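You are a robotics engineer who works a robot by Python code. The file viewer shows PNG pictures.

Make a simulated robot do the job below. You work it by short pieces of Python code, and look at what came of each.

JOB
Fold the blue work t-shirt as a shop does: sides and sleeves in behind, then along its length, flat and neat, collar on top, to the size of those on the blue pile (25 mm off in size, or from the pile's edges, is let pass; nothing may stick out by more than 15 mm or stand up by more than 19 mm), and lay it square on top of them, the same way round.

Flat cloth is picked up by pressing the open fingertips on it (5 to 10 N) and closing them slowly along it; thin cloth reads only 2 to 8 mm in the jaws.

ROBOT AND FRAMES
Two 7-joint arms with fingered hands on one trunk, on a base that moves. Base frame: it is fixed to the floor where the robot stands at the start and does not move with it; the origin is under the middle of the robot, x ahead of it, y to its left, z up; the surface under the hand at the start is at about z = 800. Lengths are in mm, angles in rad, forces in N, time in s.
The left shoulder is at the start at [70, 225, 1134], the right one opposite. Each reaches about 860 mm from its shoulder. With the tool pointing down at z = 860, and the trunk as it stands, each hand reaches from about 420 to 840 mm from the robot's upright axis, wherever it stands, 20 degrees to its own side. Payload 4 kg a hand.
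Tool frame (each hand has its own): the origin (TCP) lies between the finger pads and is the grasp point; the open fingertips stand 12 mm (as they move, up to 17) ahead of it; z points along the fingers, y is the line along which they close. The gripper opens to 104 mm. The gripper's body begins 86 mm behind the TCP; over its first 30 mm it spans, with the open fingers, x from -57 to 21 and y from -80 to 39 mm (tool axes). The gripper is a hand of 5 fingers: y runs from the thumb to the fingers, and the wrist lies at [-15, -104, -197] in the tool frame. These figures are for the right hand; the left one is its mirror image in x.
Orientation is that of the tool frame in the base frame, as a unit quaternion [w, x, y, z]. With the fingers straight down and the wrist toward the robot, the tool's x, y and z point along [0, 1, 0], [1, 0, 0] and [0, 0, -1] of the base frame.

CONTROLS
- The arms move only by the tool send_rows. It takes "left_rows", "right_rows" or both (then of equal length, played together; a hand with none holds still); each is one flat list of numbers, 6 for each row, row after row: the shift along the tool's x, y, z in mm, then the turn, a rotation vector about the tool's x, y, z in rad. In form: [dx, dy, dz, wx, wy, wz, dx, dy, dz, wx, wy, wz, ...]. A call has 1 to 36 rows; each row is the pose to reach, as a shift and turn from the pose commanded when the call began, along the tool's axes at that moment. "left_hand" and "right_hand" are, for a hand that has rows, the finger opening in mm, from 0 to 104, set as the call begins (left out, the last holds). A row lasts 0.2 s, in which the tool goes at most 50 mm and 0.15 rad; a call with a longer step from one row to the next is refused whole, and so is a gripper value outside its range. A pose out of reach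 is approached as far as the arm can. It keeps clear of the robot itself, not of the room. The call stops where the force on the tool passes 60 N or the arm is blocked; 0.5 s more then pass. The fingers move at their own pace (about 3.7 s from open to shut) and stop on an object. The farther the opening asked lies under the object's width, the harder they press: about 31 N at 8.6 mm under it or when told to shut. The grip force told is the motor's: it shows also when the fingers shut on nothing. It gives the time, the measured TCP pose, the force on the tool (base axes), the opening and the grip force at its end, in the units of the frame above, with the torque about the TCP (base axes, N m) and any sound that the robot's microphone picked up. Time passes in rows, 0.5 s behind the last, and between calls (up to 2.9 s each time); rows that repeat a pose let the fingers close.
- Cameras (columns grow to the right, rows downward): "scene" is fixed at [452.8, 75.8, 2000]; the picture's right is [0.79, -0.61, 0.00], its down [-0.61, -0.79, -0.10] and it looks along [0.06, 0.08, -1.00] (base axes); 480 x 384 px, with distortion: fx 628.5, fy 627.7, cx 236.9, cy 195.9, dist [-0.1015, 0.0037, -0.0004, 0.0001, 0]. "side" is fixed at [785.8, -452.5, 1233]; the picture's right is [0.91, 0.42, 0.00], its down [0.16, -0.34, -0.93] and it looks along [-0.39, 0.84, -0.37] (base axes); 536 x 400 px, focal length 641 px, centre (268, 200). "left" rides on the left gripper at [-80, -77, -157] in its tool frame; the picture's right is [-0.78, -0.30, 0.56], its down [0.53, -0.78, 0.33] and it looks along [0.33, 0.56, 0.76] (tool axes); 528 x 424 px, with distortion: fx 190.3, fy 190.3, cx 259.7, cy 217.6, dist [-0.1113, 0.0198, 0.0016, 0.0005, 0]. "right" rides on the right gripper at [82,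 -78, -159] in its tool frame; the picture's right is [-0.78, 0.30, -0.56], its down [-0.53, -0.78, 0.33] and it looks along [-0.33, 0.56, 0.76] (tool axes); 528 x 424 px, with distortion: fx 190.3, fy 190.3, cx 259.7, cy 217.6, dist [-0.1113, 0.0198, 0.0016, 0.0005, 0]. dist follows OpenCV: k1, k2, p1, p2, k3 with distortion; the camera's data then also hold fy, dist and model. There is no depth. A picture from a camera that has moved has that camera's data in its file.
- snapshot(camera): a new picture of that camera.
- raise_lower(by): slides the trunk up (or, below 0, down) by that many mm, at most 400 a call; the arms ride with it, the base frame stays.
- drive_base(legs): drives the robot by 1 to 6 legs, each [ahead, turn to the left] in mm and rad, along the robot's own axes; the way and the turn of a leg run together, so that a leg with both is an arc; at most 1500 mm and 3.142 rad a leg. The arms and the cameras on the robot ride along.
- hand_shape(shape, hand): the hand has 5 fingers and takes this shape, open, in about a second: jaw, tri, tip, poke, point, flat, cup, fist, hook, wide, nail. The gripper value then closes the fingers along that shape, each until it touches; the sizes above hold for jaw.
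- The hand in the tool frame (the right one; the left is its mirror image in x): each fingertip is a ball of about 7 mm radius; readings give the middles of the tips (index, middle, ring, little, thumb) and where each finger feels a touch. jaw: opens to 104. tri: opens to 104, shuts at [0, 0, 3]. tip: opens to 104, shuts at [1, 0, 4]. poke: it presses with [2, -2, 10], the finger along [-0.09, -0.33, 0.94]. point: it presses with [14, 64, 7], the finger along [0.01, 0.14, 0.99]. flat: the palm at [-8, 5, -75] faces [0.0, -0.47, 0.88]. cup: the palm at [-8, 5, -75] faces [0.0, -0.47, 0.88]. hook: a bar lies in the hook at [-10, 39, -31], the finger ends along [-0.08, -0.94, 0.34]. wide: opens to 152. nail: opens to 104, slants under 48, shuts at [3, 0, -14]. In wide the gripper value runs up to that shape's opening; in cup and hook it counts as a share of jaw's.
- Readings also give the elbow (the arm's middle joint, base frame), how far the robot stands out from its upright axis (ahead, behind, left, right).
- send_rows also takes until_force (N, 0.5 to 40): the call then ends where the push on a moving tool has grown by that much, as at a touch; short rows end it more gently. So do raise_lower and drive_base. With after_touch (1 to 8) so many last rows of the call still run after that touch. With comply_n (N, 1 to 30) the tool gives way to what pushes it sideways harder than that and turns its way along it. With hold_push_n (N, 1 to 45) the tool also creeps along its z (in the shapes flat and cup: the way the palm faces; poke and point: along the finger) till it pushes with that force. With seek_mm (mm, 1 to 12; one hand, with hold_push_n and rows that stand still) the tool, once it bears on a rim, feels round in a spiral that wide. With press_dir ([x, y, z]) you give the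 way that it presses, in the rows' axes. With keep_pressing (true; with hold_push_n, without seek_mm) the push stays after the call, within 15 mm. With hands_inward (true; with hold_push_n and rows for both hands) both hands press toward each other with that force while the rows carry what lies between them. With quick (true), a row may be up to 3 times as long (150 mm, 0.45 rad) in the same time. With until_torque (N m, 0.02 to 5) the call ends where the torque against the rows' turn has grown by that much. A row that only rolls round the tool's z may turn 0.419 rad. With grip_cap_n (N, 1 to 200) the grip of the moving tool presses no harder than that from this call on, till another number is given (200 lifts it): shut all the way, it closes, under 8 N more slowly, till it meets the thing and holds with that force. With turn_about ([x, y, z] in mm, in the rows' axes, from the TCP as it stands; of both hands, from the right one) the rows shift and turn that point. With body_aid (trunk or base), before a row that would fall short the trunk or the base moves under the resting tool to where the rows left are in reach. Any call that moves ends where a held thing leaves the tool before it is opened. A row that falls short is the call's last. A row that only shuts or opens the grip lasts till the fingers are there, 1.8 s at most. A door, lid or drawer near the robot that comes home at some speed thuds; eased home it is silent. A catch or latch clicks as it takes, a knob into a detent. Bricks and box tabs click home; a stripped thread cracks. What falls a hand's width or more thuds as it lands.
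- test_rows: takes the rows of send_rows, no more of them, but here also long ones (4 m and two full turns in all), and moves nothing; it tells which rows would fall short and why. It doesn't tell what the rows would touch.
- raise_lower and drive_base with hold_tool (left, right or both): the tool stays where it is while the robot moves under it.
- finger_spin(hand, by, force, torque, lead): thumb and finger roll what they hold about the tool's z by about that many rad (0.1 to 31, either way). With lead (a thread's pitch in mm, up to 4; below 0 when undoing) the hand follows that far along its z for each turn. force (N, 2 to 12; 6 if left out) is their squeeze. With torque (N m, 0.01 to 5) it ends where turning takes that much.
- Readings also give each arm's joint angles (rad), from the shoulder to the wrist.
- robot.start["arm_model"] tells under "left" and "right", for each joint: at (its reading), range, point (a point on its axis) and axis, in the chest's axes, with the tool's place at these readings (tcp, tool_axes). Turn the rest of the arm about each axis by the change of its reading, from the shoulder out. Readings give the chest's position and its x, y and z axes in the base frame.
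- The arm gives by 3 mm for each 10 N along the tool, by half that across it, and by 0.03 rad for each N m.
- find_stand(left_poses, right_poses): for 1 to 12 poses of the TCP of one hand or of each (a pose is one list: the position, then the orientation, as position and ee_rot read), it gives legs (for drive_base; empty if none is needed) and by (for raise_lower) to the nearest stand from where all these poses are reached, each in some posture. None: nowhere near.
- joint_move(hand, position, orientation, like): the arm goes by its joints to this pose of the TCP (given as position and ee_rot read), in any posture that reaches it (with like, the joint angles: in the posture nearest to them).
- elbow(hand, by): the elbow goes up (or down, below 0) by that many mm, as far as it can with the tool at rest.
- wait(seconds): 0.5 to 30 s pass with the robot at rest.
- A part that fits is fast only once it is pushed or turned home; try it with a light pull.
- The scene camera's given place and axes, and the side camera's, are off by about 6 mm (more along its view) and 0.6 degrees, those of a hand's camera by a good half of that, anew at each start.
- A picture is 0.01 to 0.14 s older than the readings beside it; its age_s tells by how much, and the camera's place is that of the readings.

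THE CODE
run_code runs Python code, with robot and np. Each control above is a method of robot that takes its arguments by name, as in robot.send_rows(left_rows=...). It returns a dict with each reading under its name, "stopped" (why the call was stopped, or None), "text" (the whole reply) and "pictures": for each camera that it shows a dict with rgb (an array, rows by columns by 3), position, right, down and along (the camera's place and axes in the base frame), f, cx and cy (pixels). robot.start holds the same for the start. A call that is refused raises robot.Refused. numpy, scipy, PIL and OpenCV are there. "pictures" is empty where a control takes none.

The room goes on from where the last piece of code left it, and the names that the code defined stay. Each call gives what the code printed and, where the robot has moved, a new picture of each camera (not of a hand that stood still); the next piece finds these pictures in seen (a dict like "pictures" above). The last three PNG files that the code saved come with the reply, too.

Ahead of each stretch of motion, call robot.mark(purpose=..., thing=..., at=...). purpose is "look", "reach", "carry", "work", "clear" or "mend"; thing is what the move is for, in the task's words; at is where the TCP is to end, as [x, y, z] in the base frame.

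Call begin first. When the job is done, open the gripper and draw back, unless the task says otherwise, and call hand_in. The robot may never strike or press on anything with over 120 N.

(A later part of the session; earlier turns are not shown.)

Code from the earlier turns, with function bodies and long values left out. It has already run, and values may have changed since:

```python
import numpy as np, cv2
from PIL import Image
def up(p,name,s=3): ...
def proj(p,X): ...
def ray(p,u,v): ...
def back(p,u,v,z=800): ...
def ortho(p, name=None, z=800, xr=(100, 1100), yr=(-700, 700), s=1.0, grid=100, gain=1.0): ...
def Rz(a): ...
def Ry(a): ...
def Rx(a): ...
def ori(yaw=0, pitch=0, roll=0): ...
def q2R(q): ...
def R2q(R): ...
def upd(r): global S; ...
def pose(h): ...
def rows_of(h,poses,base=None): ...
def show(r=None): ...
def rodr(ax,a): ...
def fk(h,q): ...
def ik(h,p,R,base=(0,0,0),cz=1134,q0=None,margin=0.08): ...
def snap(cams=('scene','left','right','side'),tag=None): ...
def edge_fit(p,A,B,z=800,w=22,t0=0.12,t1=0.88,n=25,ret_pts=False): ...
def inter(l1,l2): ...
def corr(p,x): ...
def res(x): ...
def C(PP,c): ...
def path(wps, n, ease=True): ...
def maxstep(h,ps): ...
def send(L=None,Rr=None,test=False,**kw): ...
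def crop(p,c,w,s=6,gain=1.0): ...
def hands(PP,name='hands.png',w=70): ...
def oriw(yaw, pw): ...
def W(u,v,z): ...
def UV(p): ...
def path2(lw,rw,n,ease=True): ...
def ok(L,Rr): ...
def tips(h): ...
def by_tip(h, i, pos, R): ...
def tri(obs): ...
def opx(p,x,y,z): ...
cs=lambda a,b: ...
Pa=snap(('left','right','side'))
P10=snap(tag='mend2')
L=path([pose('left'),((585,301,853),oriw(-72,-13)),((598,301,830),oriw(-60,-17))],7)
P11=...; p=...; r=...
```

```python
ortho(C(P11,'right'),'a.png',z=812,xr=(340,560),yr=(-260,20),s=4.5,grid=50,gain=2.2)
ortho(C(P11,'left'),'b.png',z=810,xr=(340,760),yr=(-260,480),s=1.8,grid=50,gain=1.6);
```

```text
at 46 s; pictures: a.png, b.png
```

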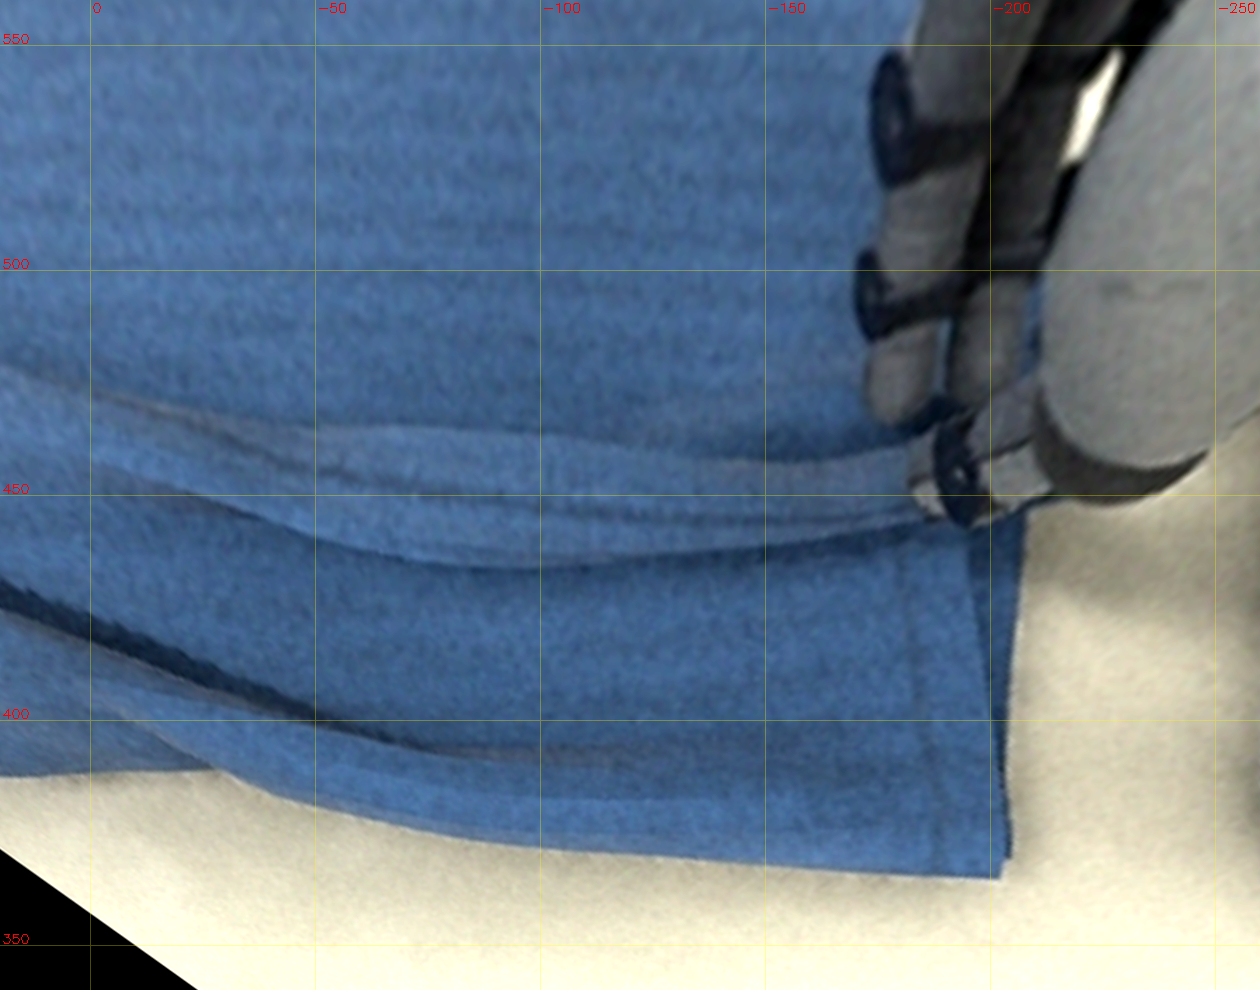

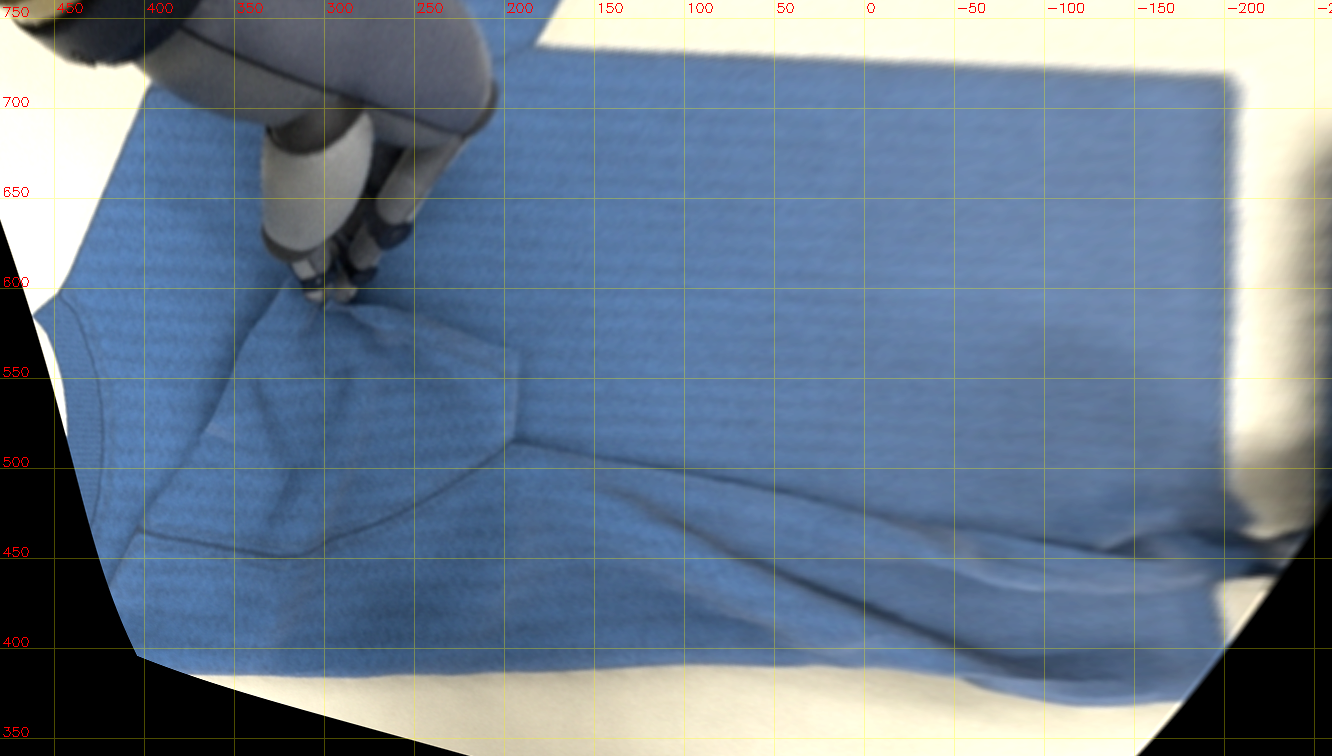

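```python
robot.mark(purpose='mend',thing='near flap of the blue work t-shirt: lay it anew',at=[447,-170,822])
Rr=path([pose('right'),((447,-171,836),ori(5,0,-13)),((447,-170,822),ori(4,0,-14))],6,ease=False)
r=send(None,Rr,right_hand=22); print(tips('right'))
Pa=snap(('right',))
r=upd(robot.send_rows(right_rows=[0]*6*2,right_hand=0)); show(r); print(r['right_fingertips'])
Pb=snap(('right',))
Image.fromarray(np.hstack([crop(Pa['right'],(245,260),70,5,2.2),crop(Pb['right'],(245,260),70,5,2.2)])).save('a.png')
```

```text
stopped: None t 47.4 base [2.7, 0.9, 0.0] chest [0.3, 0.1, 1284.3]
left [597.4, 301.0, 830.1] ypr [-61.3  -8.3 -14.8] F [-0.7, -1.8, 0.6] w 0.0 gf 31.3 elbow [329.0, 373.0, 1141.0]
right [447.1, -170.3, 821.5] ypr [  3.8  -0.1 -14.2] F [-3.1, 1.6, 0.4] w 20.6 gf 0.0 elbow [238.0, -428.0, 1085.0]
[[ 465.3 -164.4  816.4]
 [ 466.5 -180.4  820.7]
 [ 468.4 -195.1  827.9]
 [ 469.6 -207.5  843. ]
 [ 428.1 -172.6  818.9]]
stopped: None t 49.2 base [2.7, 0.9, 0.0] chest [0.2, 0.1, 1284.3]
left [597.4, 301.0, 830.1] ypr [-61.3  -8.3 -14.8] F [-0.9, -1.9, 0.7] w 0.0 gf 31.0 elbow [329.0, 373.0, 1141.0]
right [446.8, -170.1, 821.7] ypr [  3.8  -0.1 -14.2] F [-3.1, 1.4, 0.6] w 0.0 gf 31.0 elbow [238.0, -429.0, 1085.0]
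[[7.3, 5.0, 5.2], [-12.3, -1.9, 2.3], [-27.0, -1.2, 0.1], [-43.4, 2.3, -11.9], [1.8, -5.4, 4.4]]
at 49 s; pictures: scene, right, side, a.png
```

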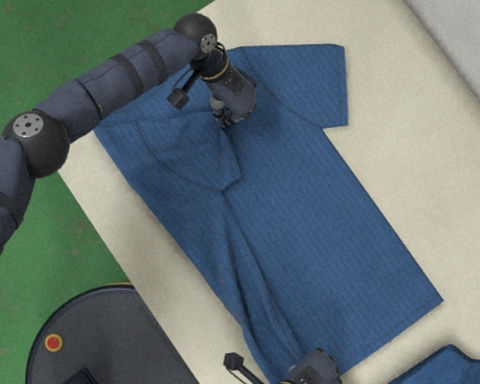

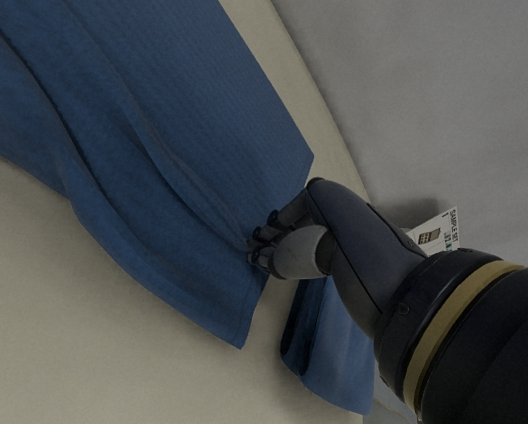

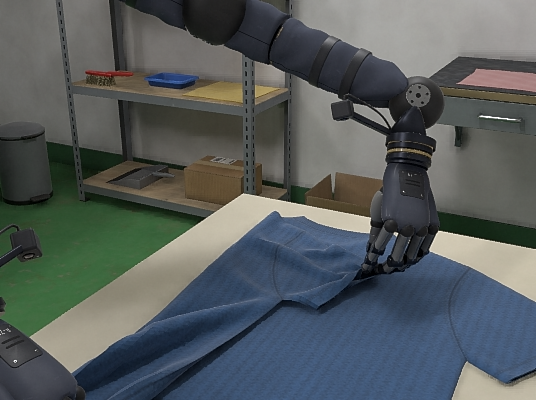

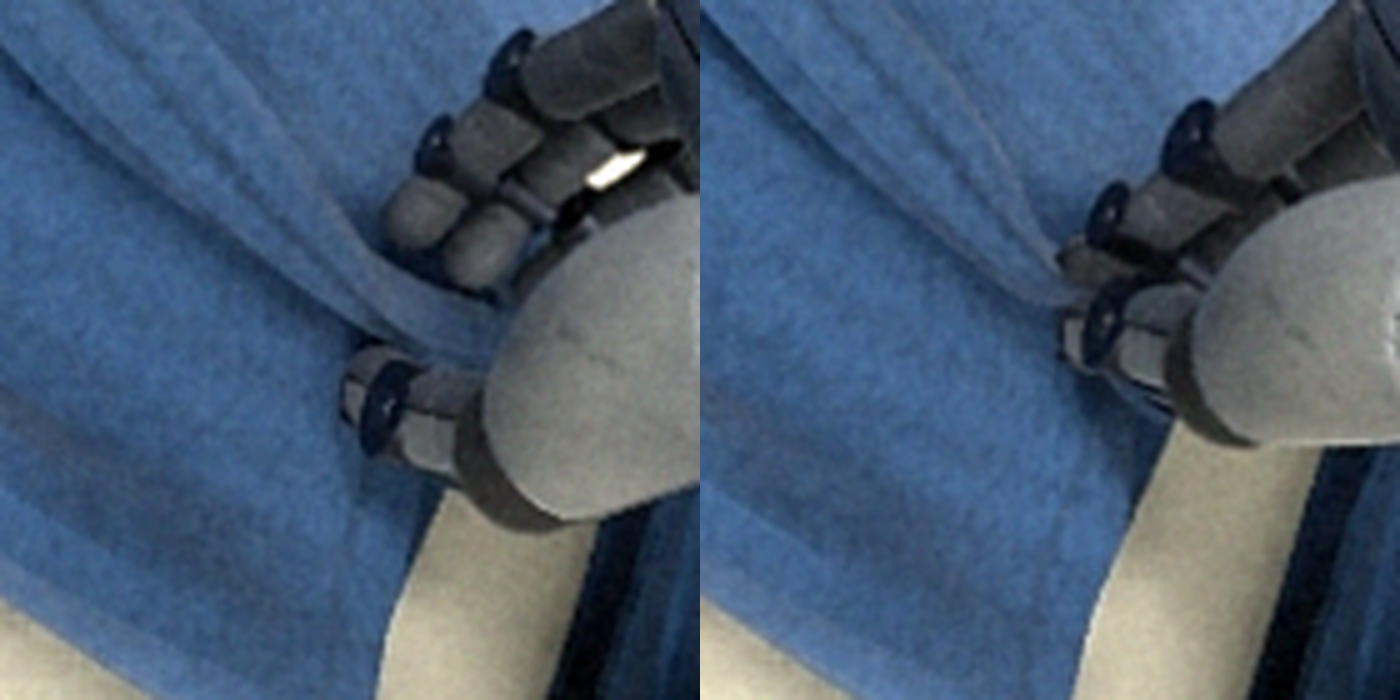

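```python
O=np.array([477,-215.5]); th=np.radians(2.6); uh=np.array([np.cos(th),-np.sin(th)]); vh=np.array([np.sin(th),np.cos(th)])
print(UV(pose('left')[0]),UV(pose('right')[0]))
lw=[pose('left'),(W(35,515,905),oriw(-62,-8)),(W(-85,510,995),oriw(-65,0))]
rw=[pose('right'),(W(-70,35,860),ori(0,-3,-10)),(W(-128,28,882),ori(-2,-5,-6))]
L,Rr=path2(lw,rw,12)
if ok(L,Rr):
    r=send(L,Rr)
    P12=snap(tag='relift'); up(P12['side'],'side.png',2); up(P12['right'],'right.png',2); ortho(C(P12,'scene'),'o1.png',z=803,xr=(250,900),yr=(-300,550),s=1.5);
```

```text
[ 96.8 521.4] [-32.2  44. ]
['every row is in reach'] [(np.float64(25.4), 0.04), (np.float64(12.5), 0.028)]
stopped: None t 52.3 base [2.7, 0.9, 0.0] chest [-0.1, -0.1, 1283.7]
left [414.4, 297.6, 995.1] ypr [-65.    0.1   0.1] F [1.2, -2.1, 0.7] w 0.0 gf 30.7 elbow [119.0, 551.0, 1253.0]
right [350.1, -182.2, 882.0] ypr [-1.8 -4.8 -5.8] F [-0.6, -0.2, -1.3] w 0.0 gf 31.3 elbow [196.0, -477.0, 1111.0]
at 53 s; pictures: scene, right, left, side, side.png, right.png, o1.png
```

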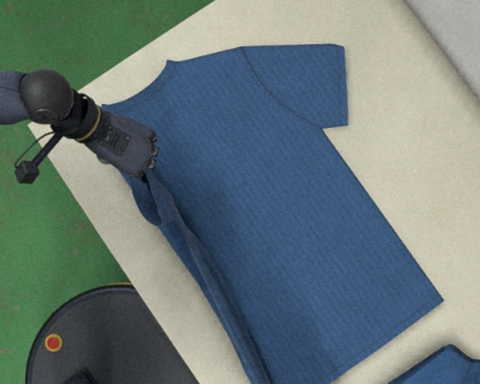

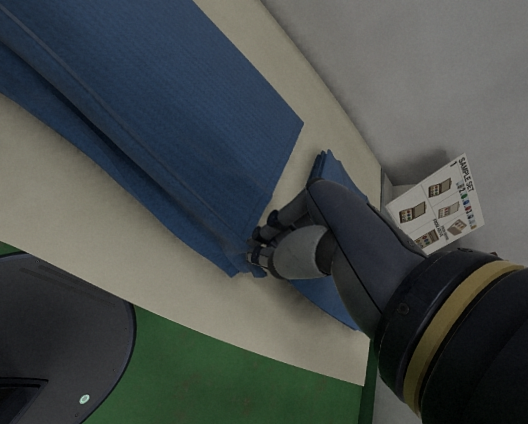

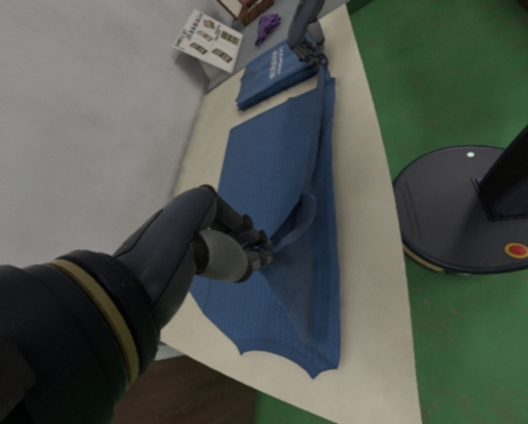

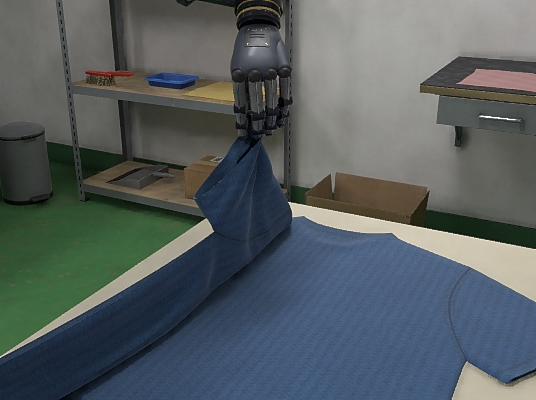

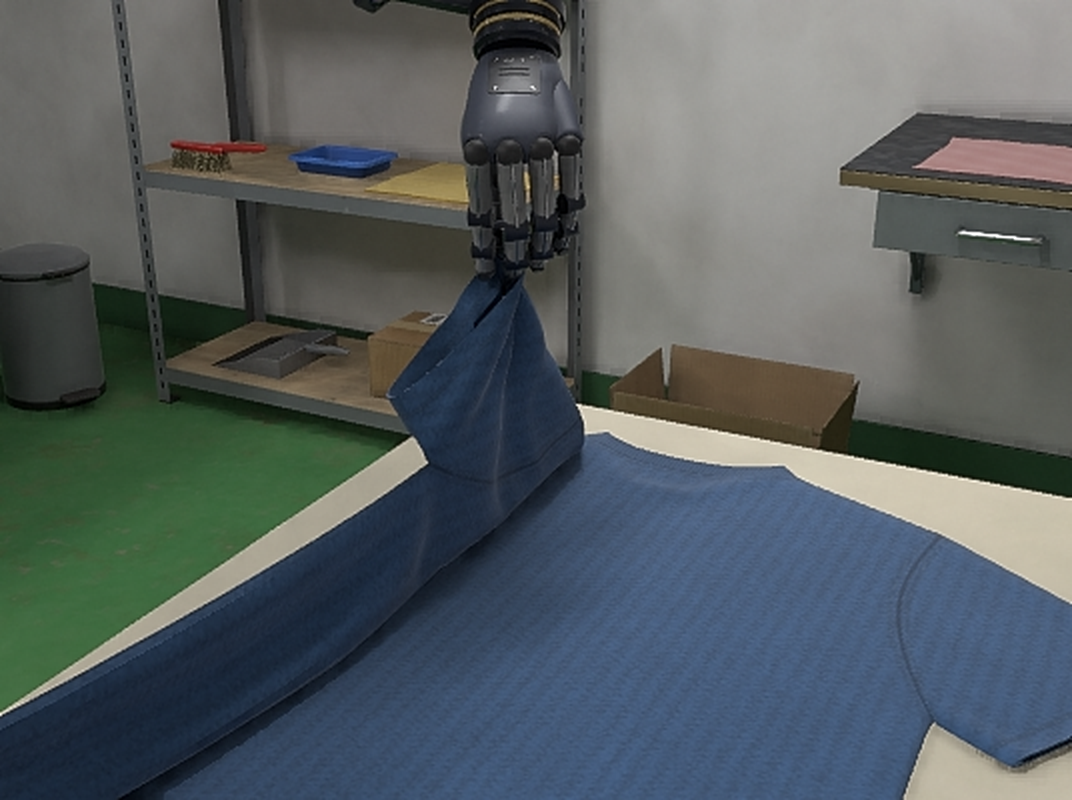

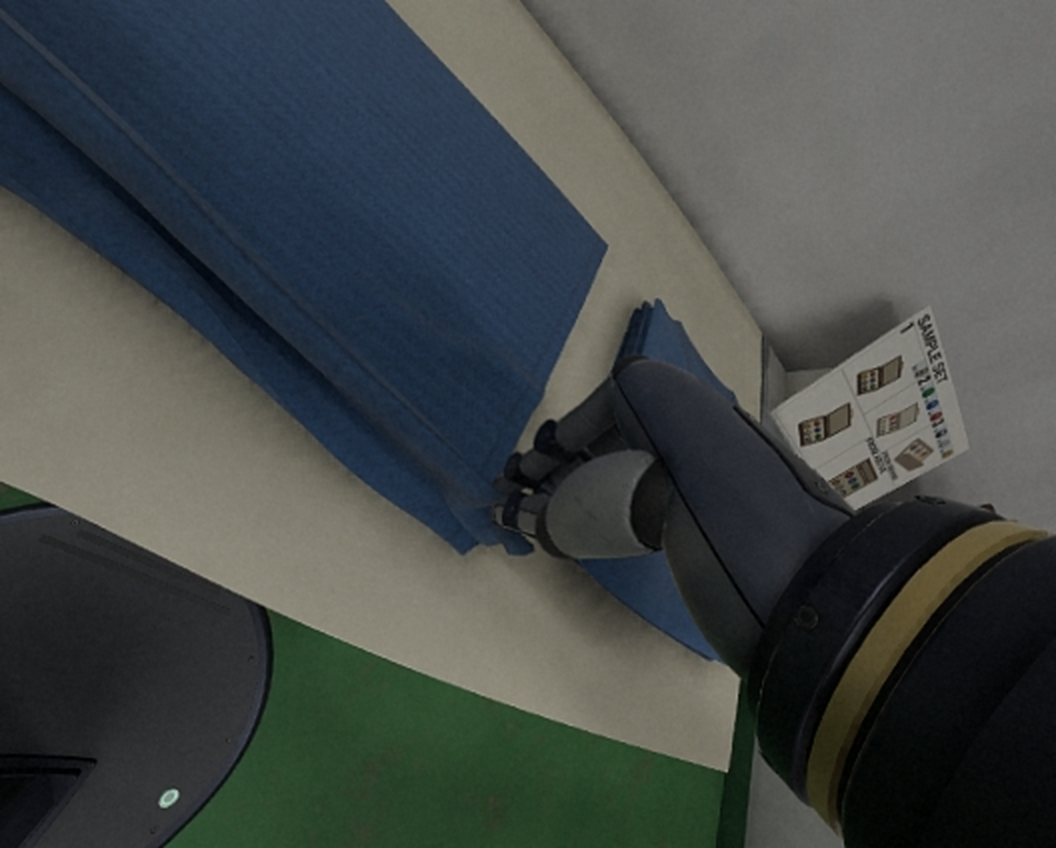

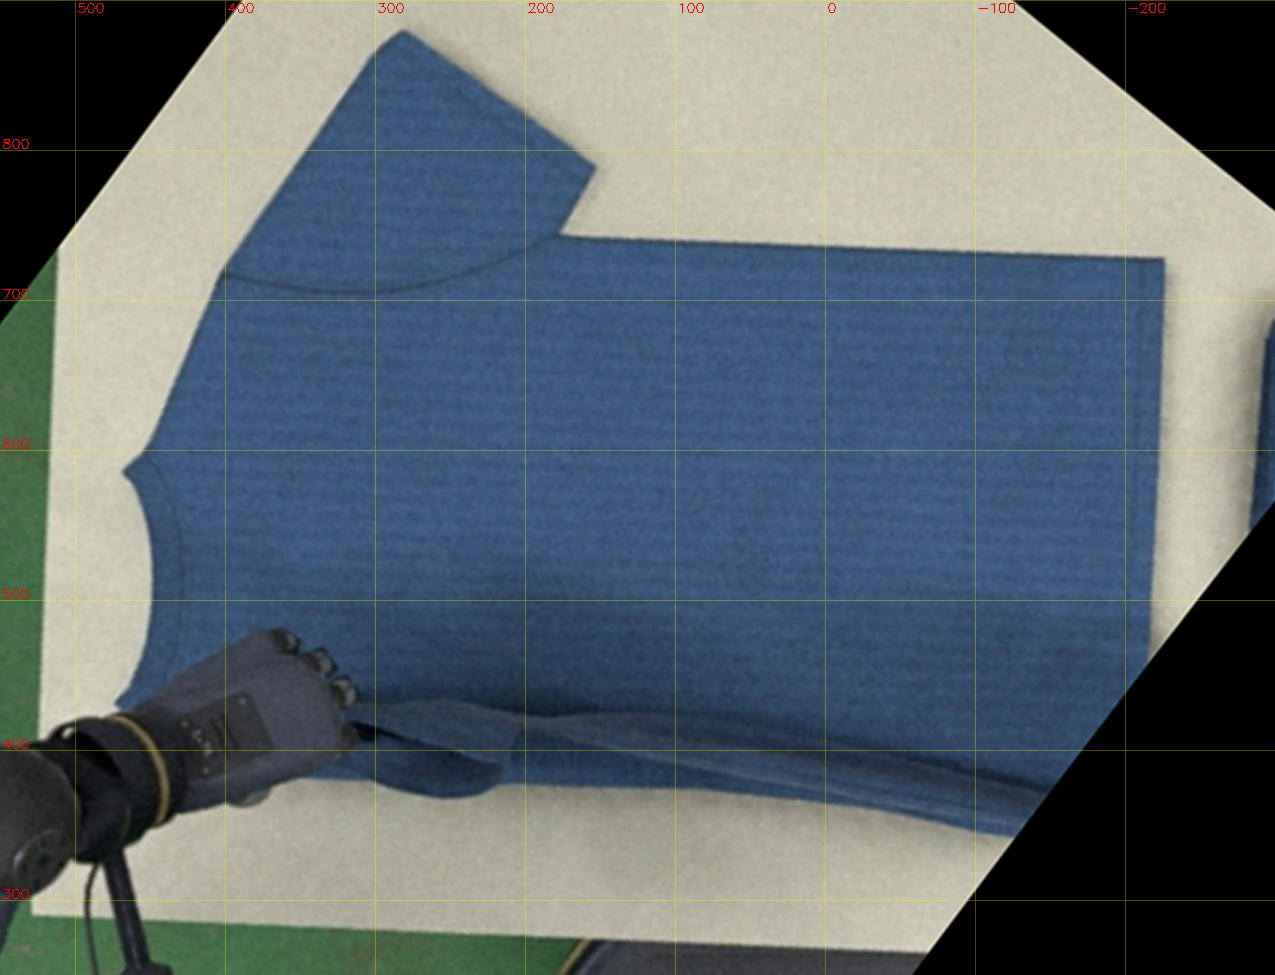

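```python
lw=[pose('left'),(W(-62,510,935),oriw(-52,-6)),(W(-5,509,880),oriw(-45,-14)),(W(52,509,832),oriw(-50,-20))]
rw=[pose('right'),(W(-118,27,866),ori(-2,-12,-4)),(W(-96,26,848),ori(-2.5,-20,-2)),(W(-72,26,828),ori(-2.5,-27,0))]
L,Rr=path2(lw,rw,14)
if ok(L,Rr):
    r=send(L,Rr)
    P13=snap(tag='relay'); up(P13['side'],'side.png',2); ortho(C(P13,'right'),'a.png',z=810,xr=(300,560),yr=(-260,60),s=4,grid=50,gain=2.2); ortho(C(P13,'scene'),'o1.png',z=806,xr=(250,900),yr=(-300,550),s=1.5);
```

```text
['every row is in reach'] [(np.float64(20.1), 0.064), (np.float64(7.3), 0.035)]
stopped: None t 56.2 base [2.7, 0.9, 0.0] chest [0.3, 0.2, 1283.2]
left [553.5, 291.2, 831.5] ypr [-51.6 -12.8 -15.5] F [-1.1, -1.5, -0.1] w 0.0 gf 31.4 elbow [280.0, 436.0, 1139.0]
right [406.6, -186.2, 828.1] ypr [ -2.6 -27.   -0.1] F [-2.8, 2.2, -0.5] w 0.0 gf 31.2 elbow [234.0, -455.0, 1111.0]
at 56 s; pictures: scene, right, left, side, side.png, a.png, o1.png
```

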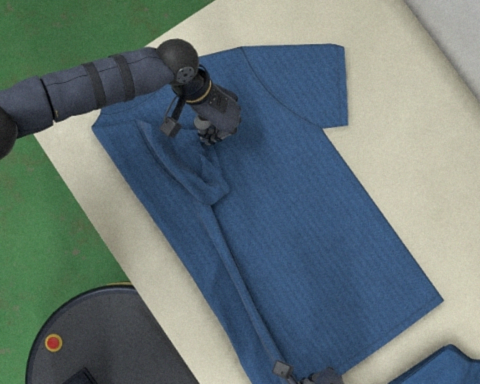

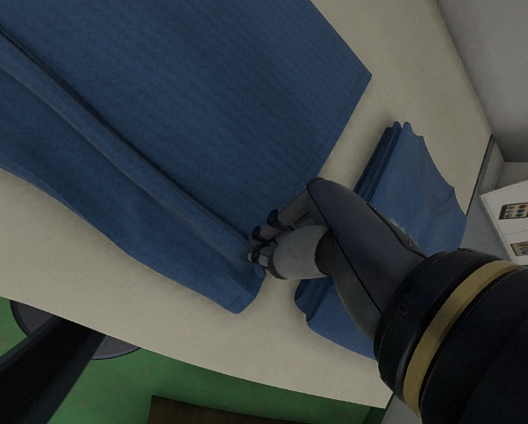

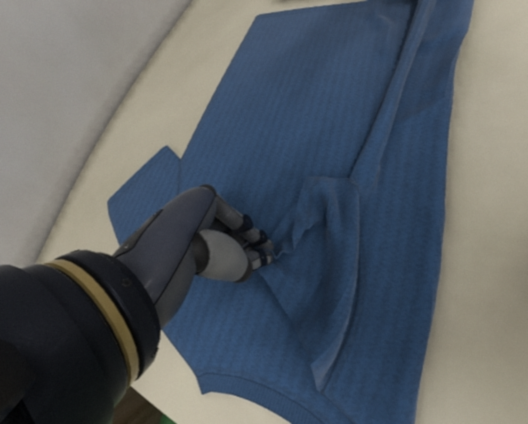

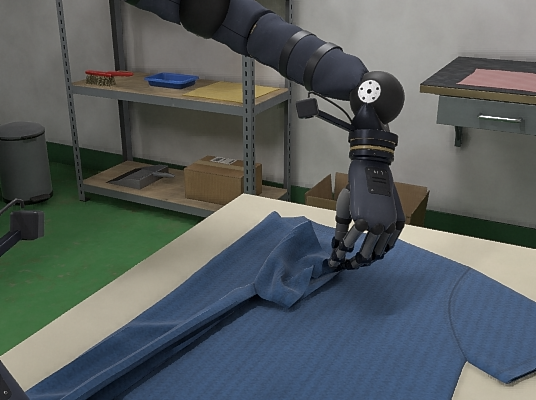

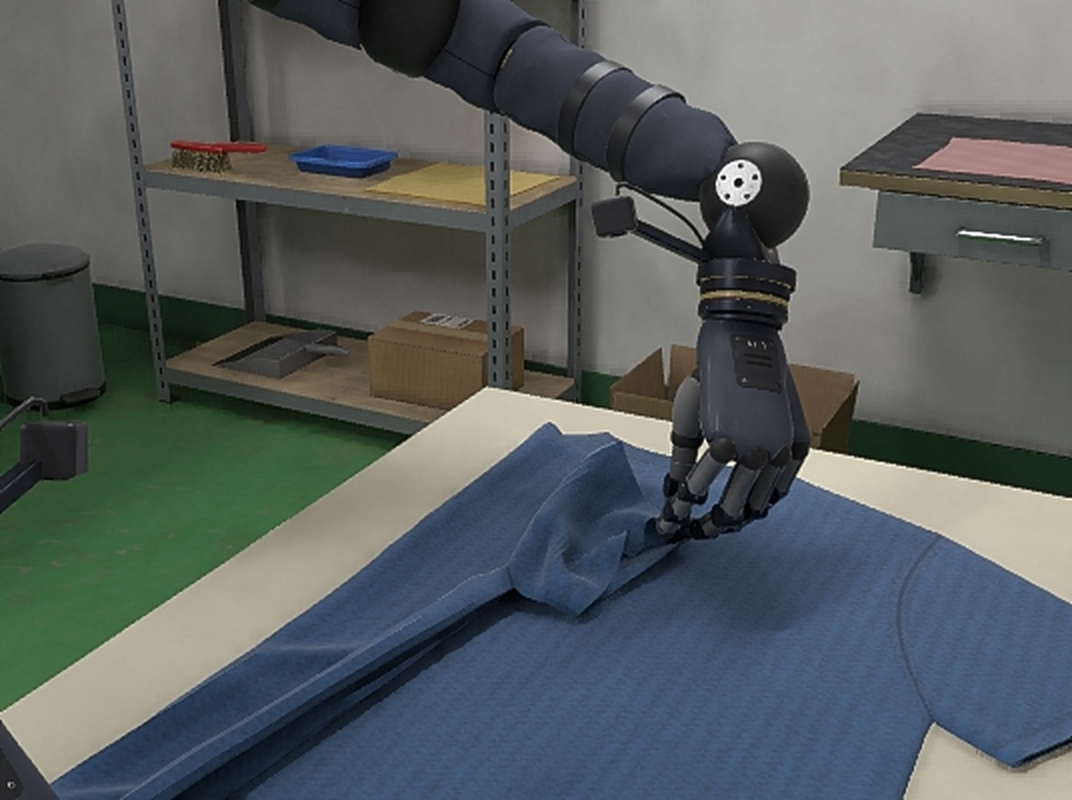

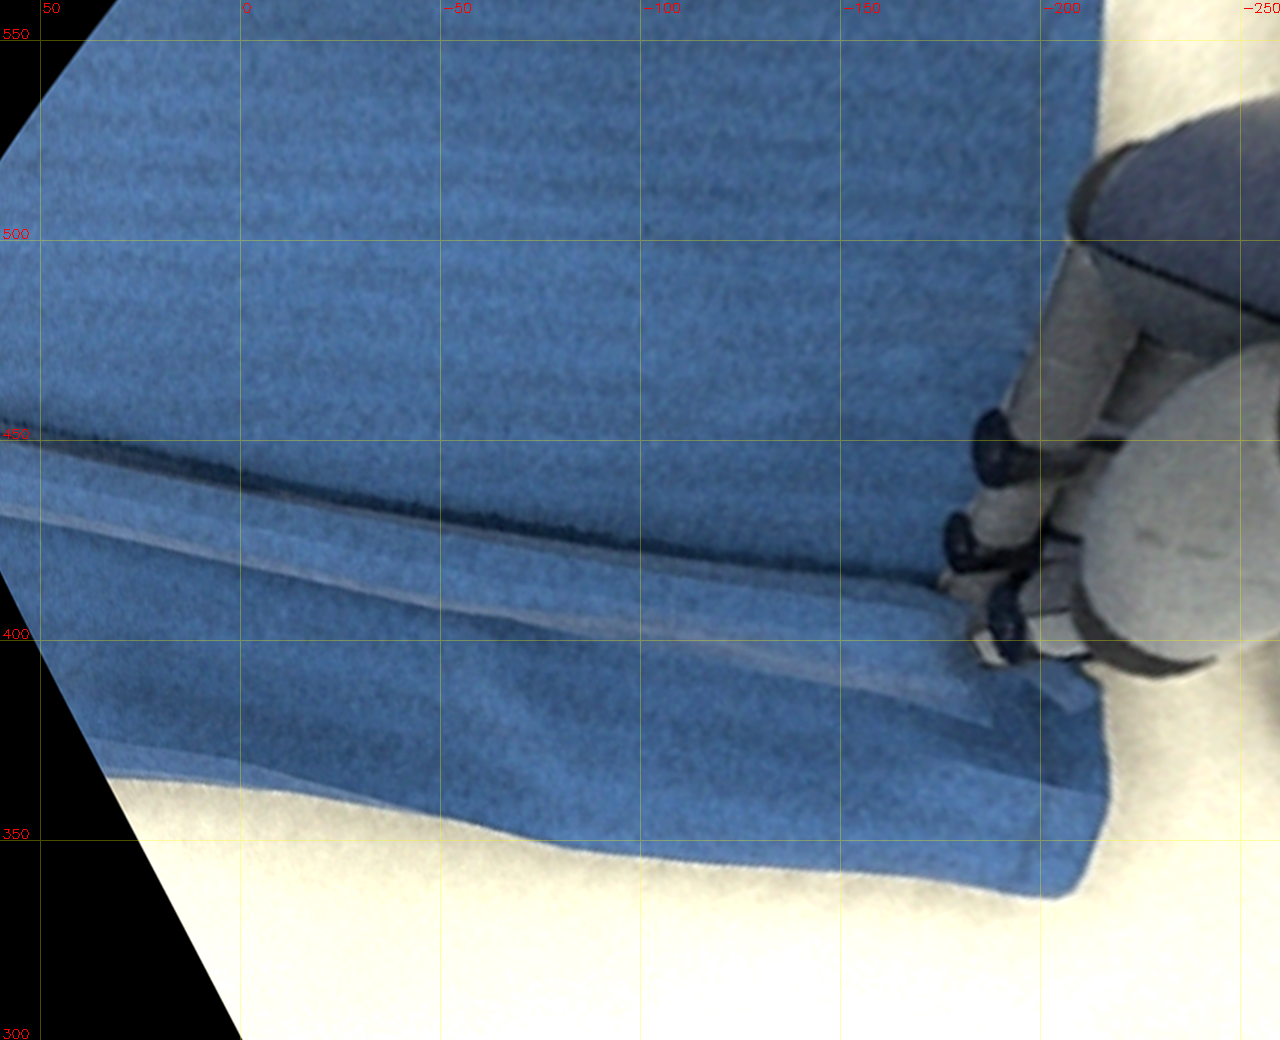

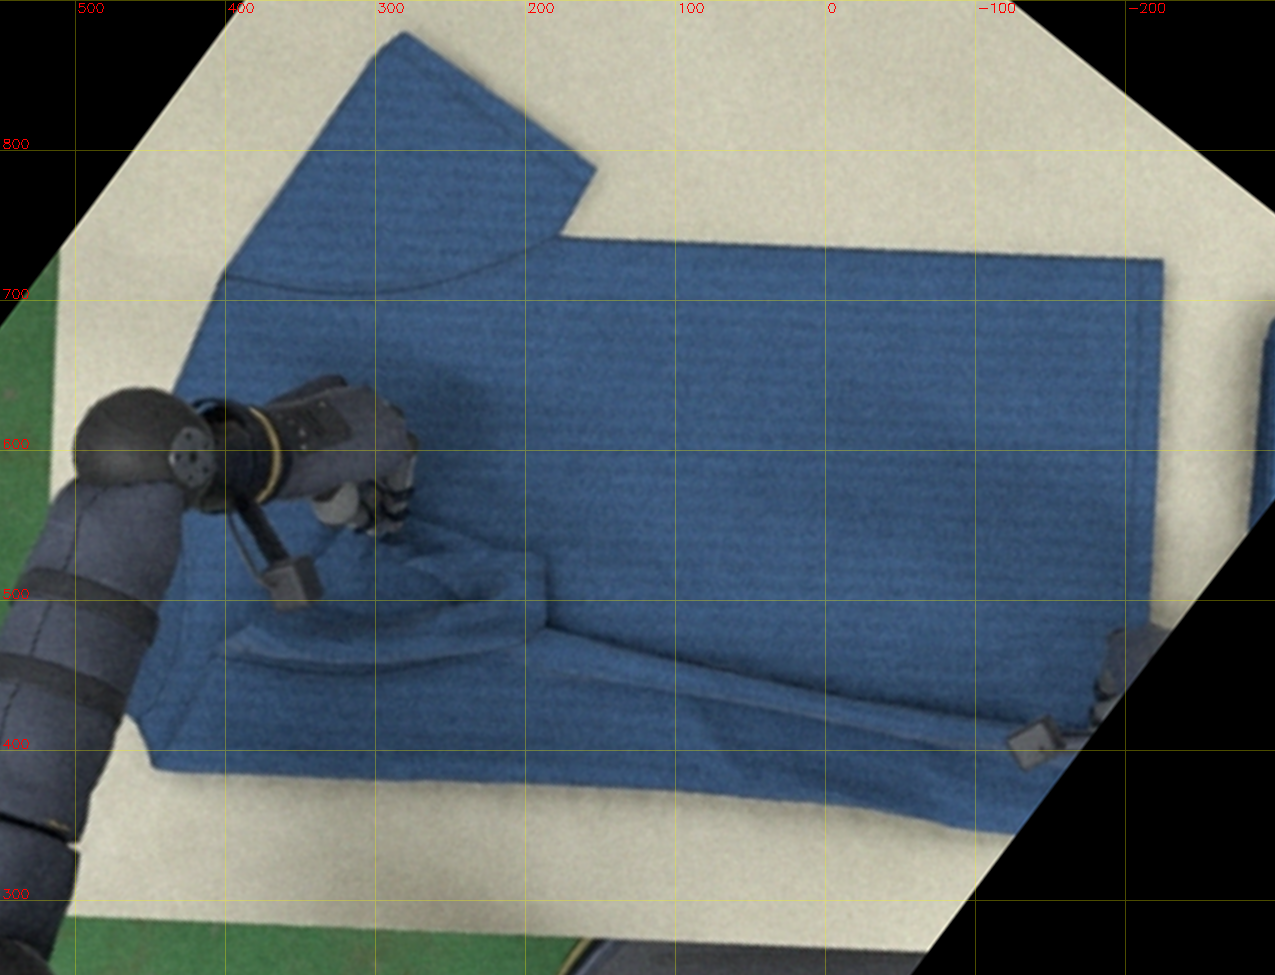

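```python
lw=[pose('left'),(W(5,509,925),oriw(-52,-10)),(W(-110,509,992),oriw(-55,-2)),(W(-235,508,955),oriw(-58,0)),(W(-322,508,868),oriw(-55,0))]
rw=[pose('right'),(W(-93,26,864),ori(-2.5,-17)),(W(-135,26,886),ori(-2.5,-8)),(W(-186,26,870),ori(-2.5,-2)),(W(-219,27,836),ori(-2.5,0))]
L,Rr=path2(lw,rw,19)
if ok(L,Rr):
    r=send(L,Rr)
    P14=snap(tag='unfold'); up(P14['side'],'side.png',2); up(P14['right'],'right.png',2); ortho(C(P14,'scene'),'o1.png',z=803,xr=(150,900),yr=(-300,550),s=1.5);
```

```text
['every row is in reach'] [(np.float64(33.9), 0.045), (np.float64(13.9), 0.044)]
stopped: None t 60.6 base [2.7, 0.9, 0.0] chest [-0.0, 0.3, 1284.2]
left [177.7, 306.5, 868.6] ypr [-55.4   0.3   0. ] F [0.7, -1.0, -1.7] w 0.0 gf 30.7 elbow [6.0, 548.0, 1309.0]
right [259.4, -178.5, 836.1] ypr [-2.5 -0.1  0.1] F [-0.9, -0.1, 0.3] w 0.0 gf 31.2 elbow [127.0, -492.0, 1098.0]
at 61 s; pictures: scene, right, left, side, side.png, right.png, o1.png
```

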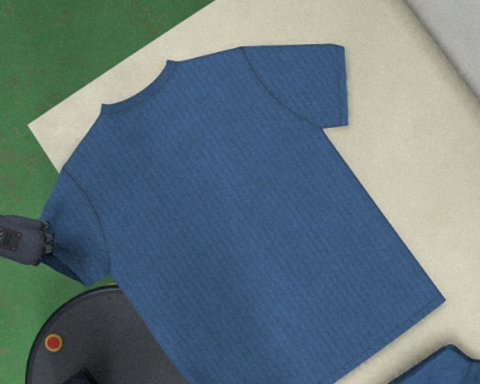

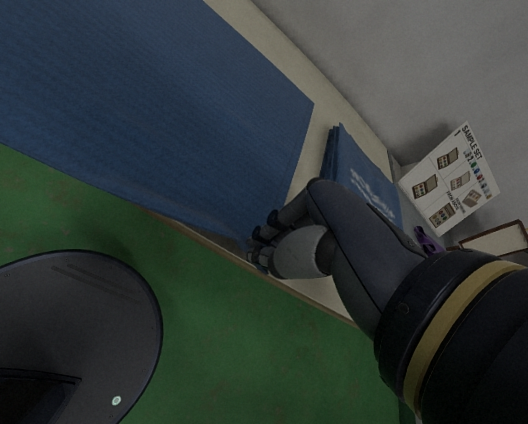

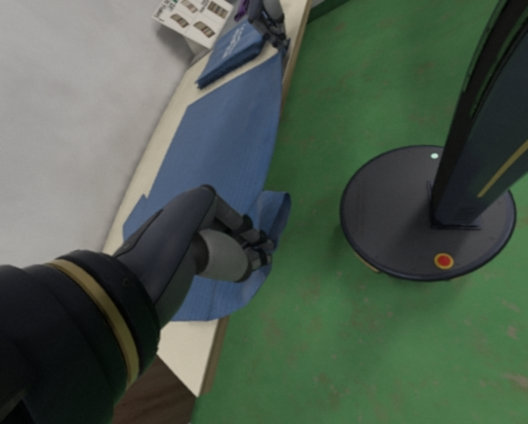

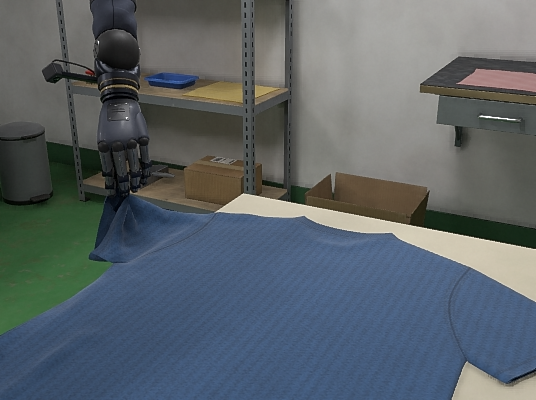

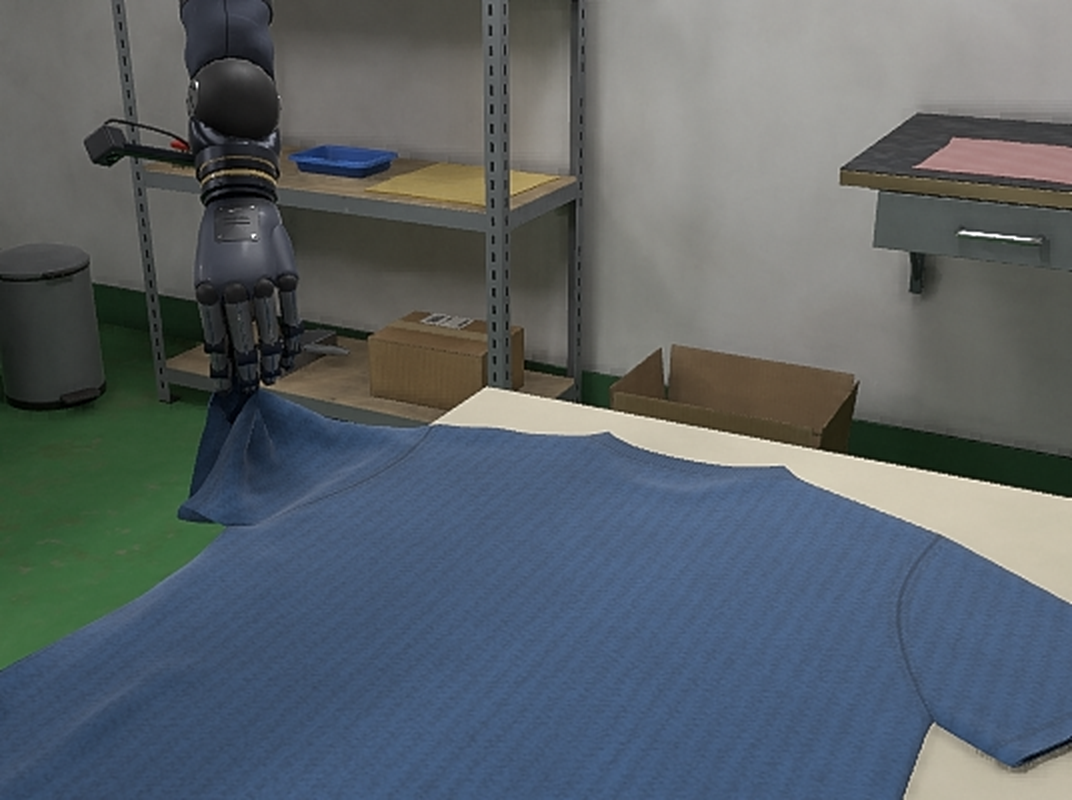

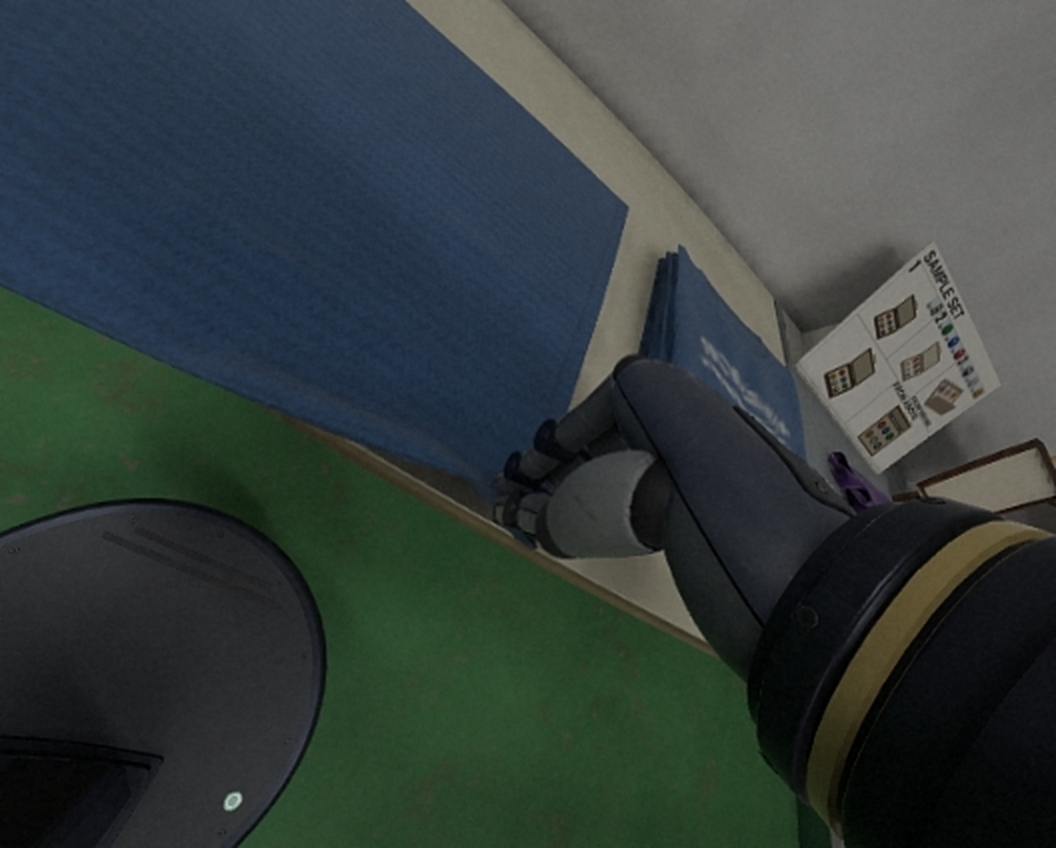

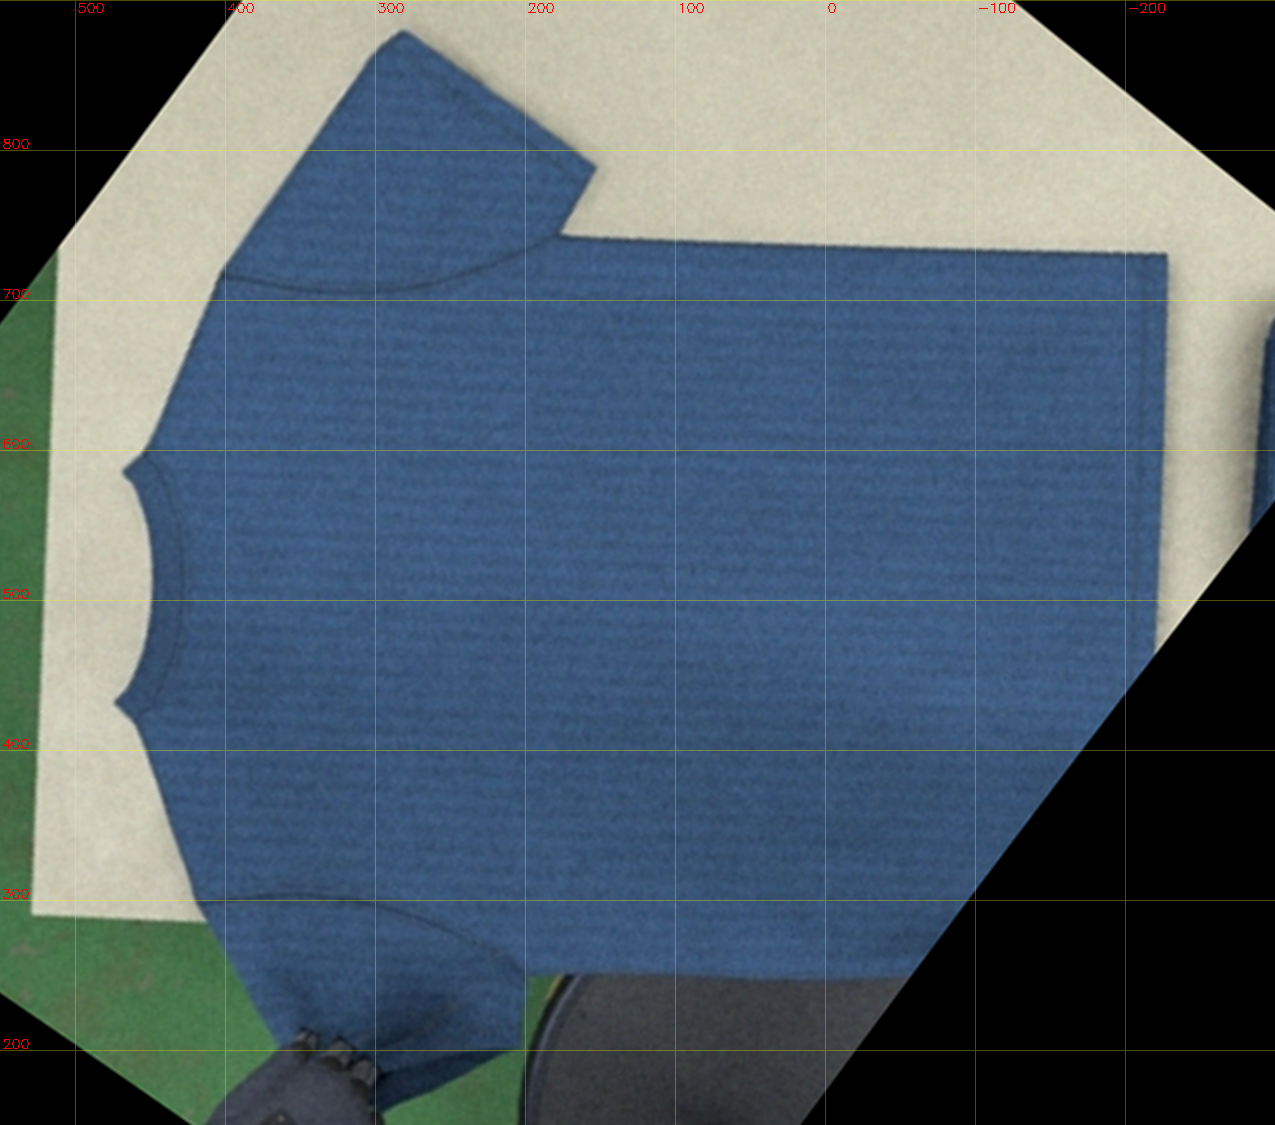

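```python
O=np.array([481,-220.5]); th=np.radians(2.2); uh=np.array([np.cos(th),-np.sin(th)]); vh=np.array([np.sin(th),np.cos(th)])
print(UV(pose('left')[0]),UV(pose('right')[0]))
lw=[pose('left'),(W(-275,515,925),oriw(-55,0)),(W(-205,515,965),oriw(-55,-2)),(W(-135,515,980),oriw(-53,-5)),(W(-55,514,955),oriw(-50,-10)),(W(10,513,900),oriw(-50,-15)),(W(50,513,834),oriw(-52,-20))]
rw=[pose('right'),(W(-200,32,860),ori(-2.5,-3)),(W(-175,31,877),ori(-2.5,-7)),(W(-145,31,884),ori(-2.5,-12)),(W(-110,31,873),ori(-2.5,-17)),(W(-85,31,853),ori(-2.5,-23)),(W(-70,31,828),ori(-2.5,-27))]
L,Rr=path2(lw,rw,20)
robot.mark(purpose='work',thing='near side and sleeve of the blue work t-shirt: fold in',at=[float(a) for a in L[-1][0]])
if ok(L,Rr):
    r=send(L,Rr)
    P15=snap(tag='refold'); up(P15['side'],'side.png',2); ortho(C(P15,'right'),'a.png',z=810,xr=(300,560),yr=(-260,60),s=4,grid=50,gain=2.2); ortho(C(P15,'scene'),'o1.png',z=806,xr=(250,900),yr=(-300,550),s=1.5);
```

```text
[-323.3  515. ] [-223.    33.5]
['every row is in reach'] [(np.float64(29.9), 0.036), (np.float64(13.3), 0.036)]
stopped: None t 65.6 base [2.7, 0.9, 0.0] chest [0.6, 0.1, 1283.8]
left [550.9, 292.7, 831.8] ypr [-53.5 -12.3 -16.4] F [-1.3, -1.6, 0.2] w 0.0 gf 30.5 elbow [280.0, 434.0, 1136.0]
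right [412.8, -187.4, 827.7] ypr [ -2.5 -27.   -0.3] F [-2.1, 0.1, -2.5] w 0.0 gf 31.6 elbow [236.0, -453.0, 1111.0]
at 66 s; pictures: scene, right, left, side, side.png, a.png, o1.png
```

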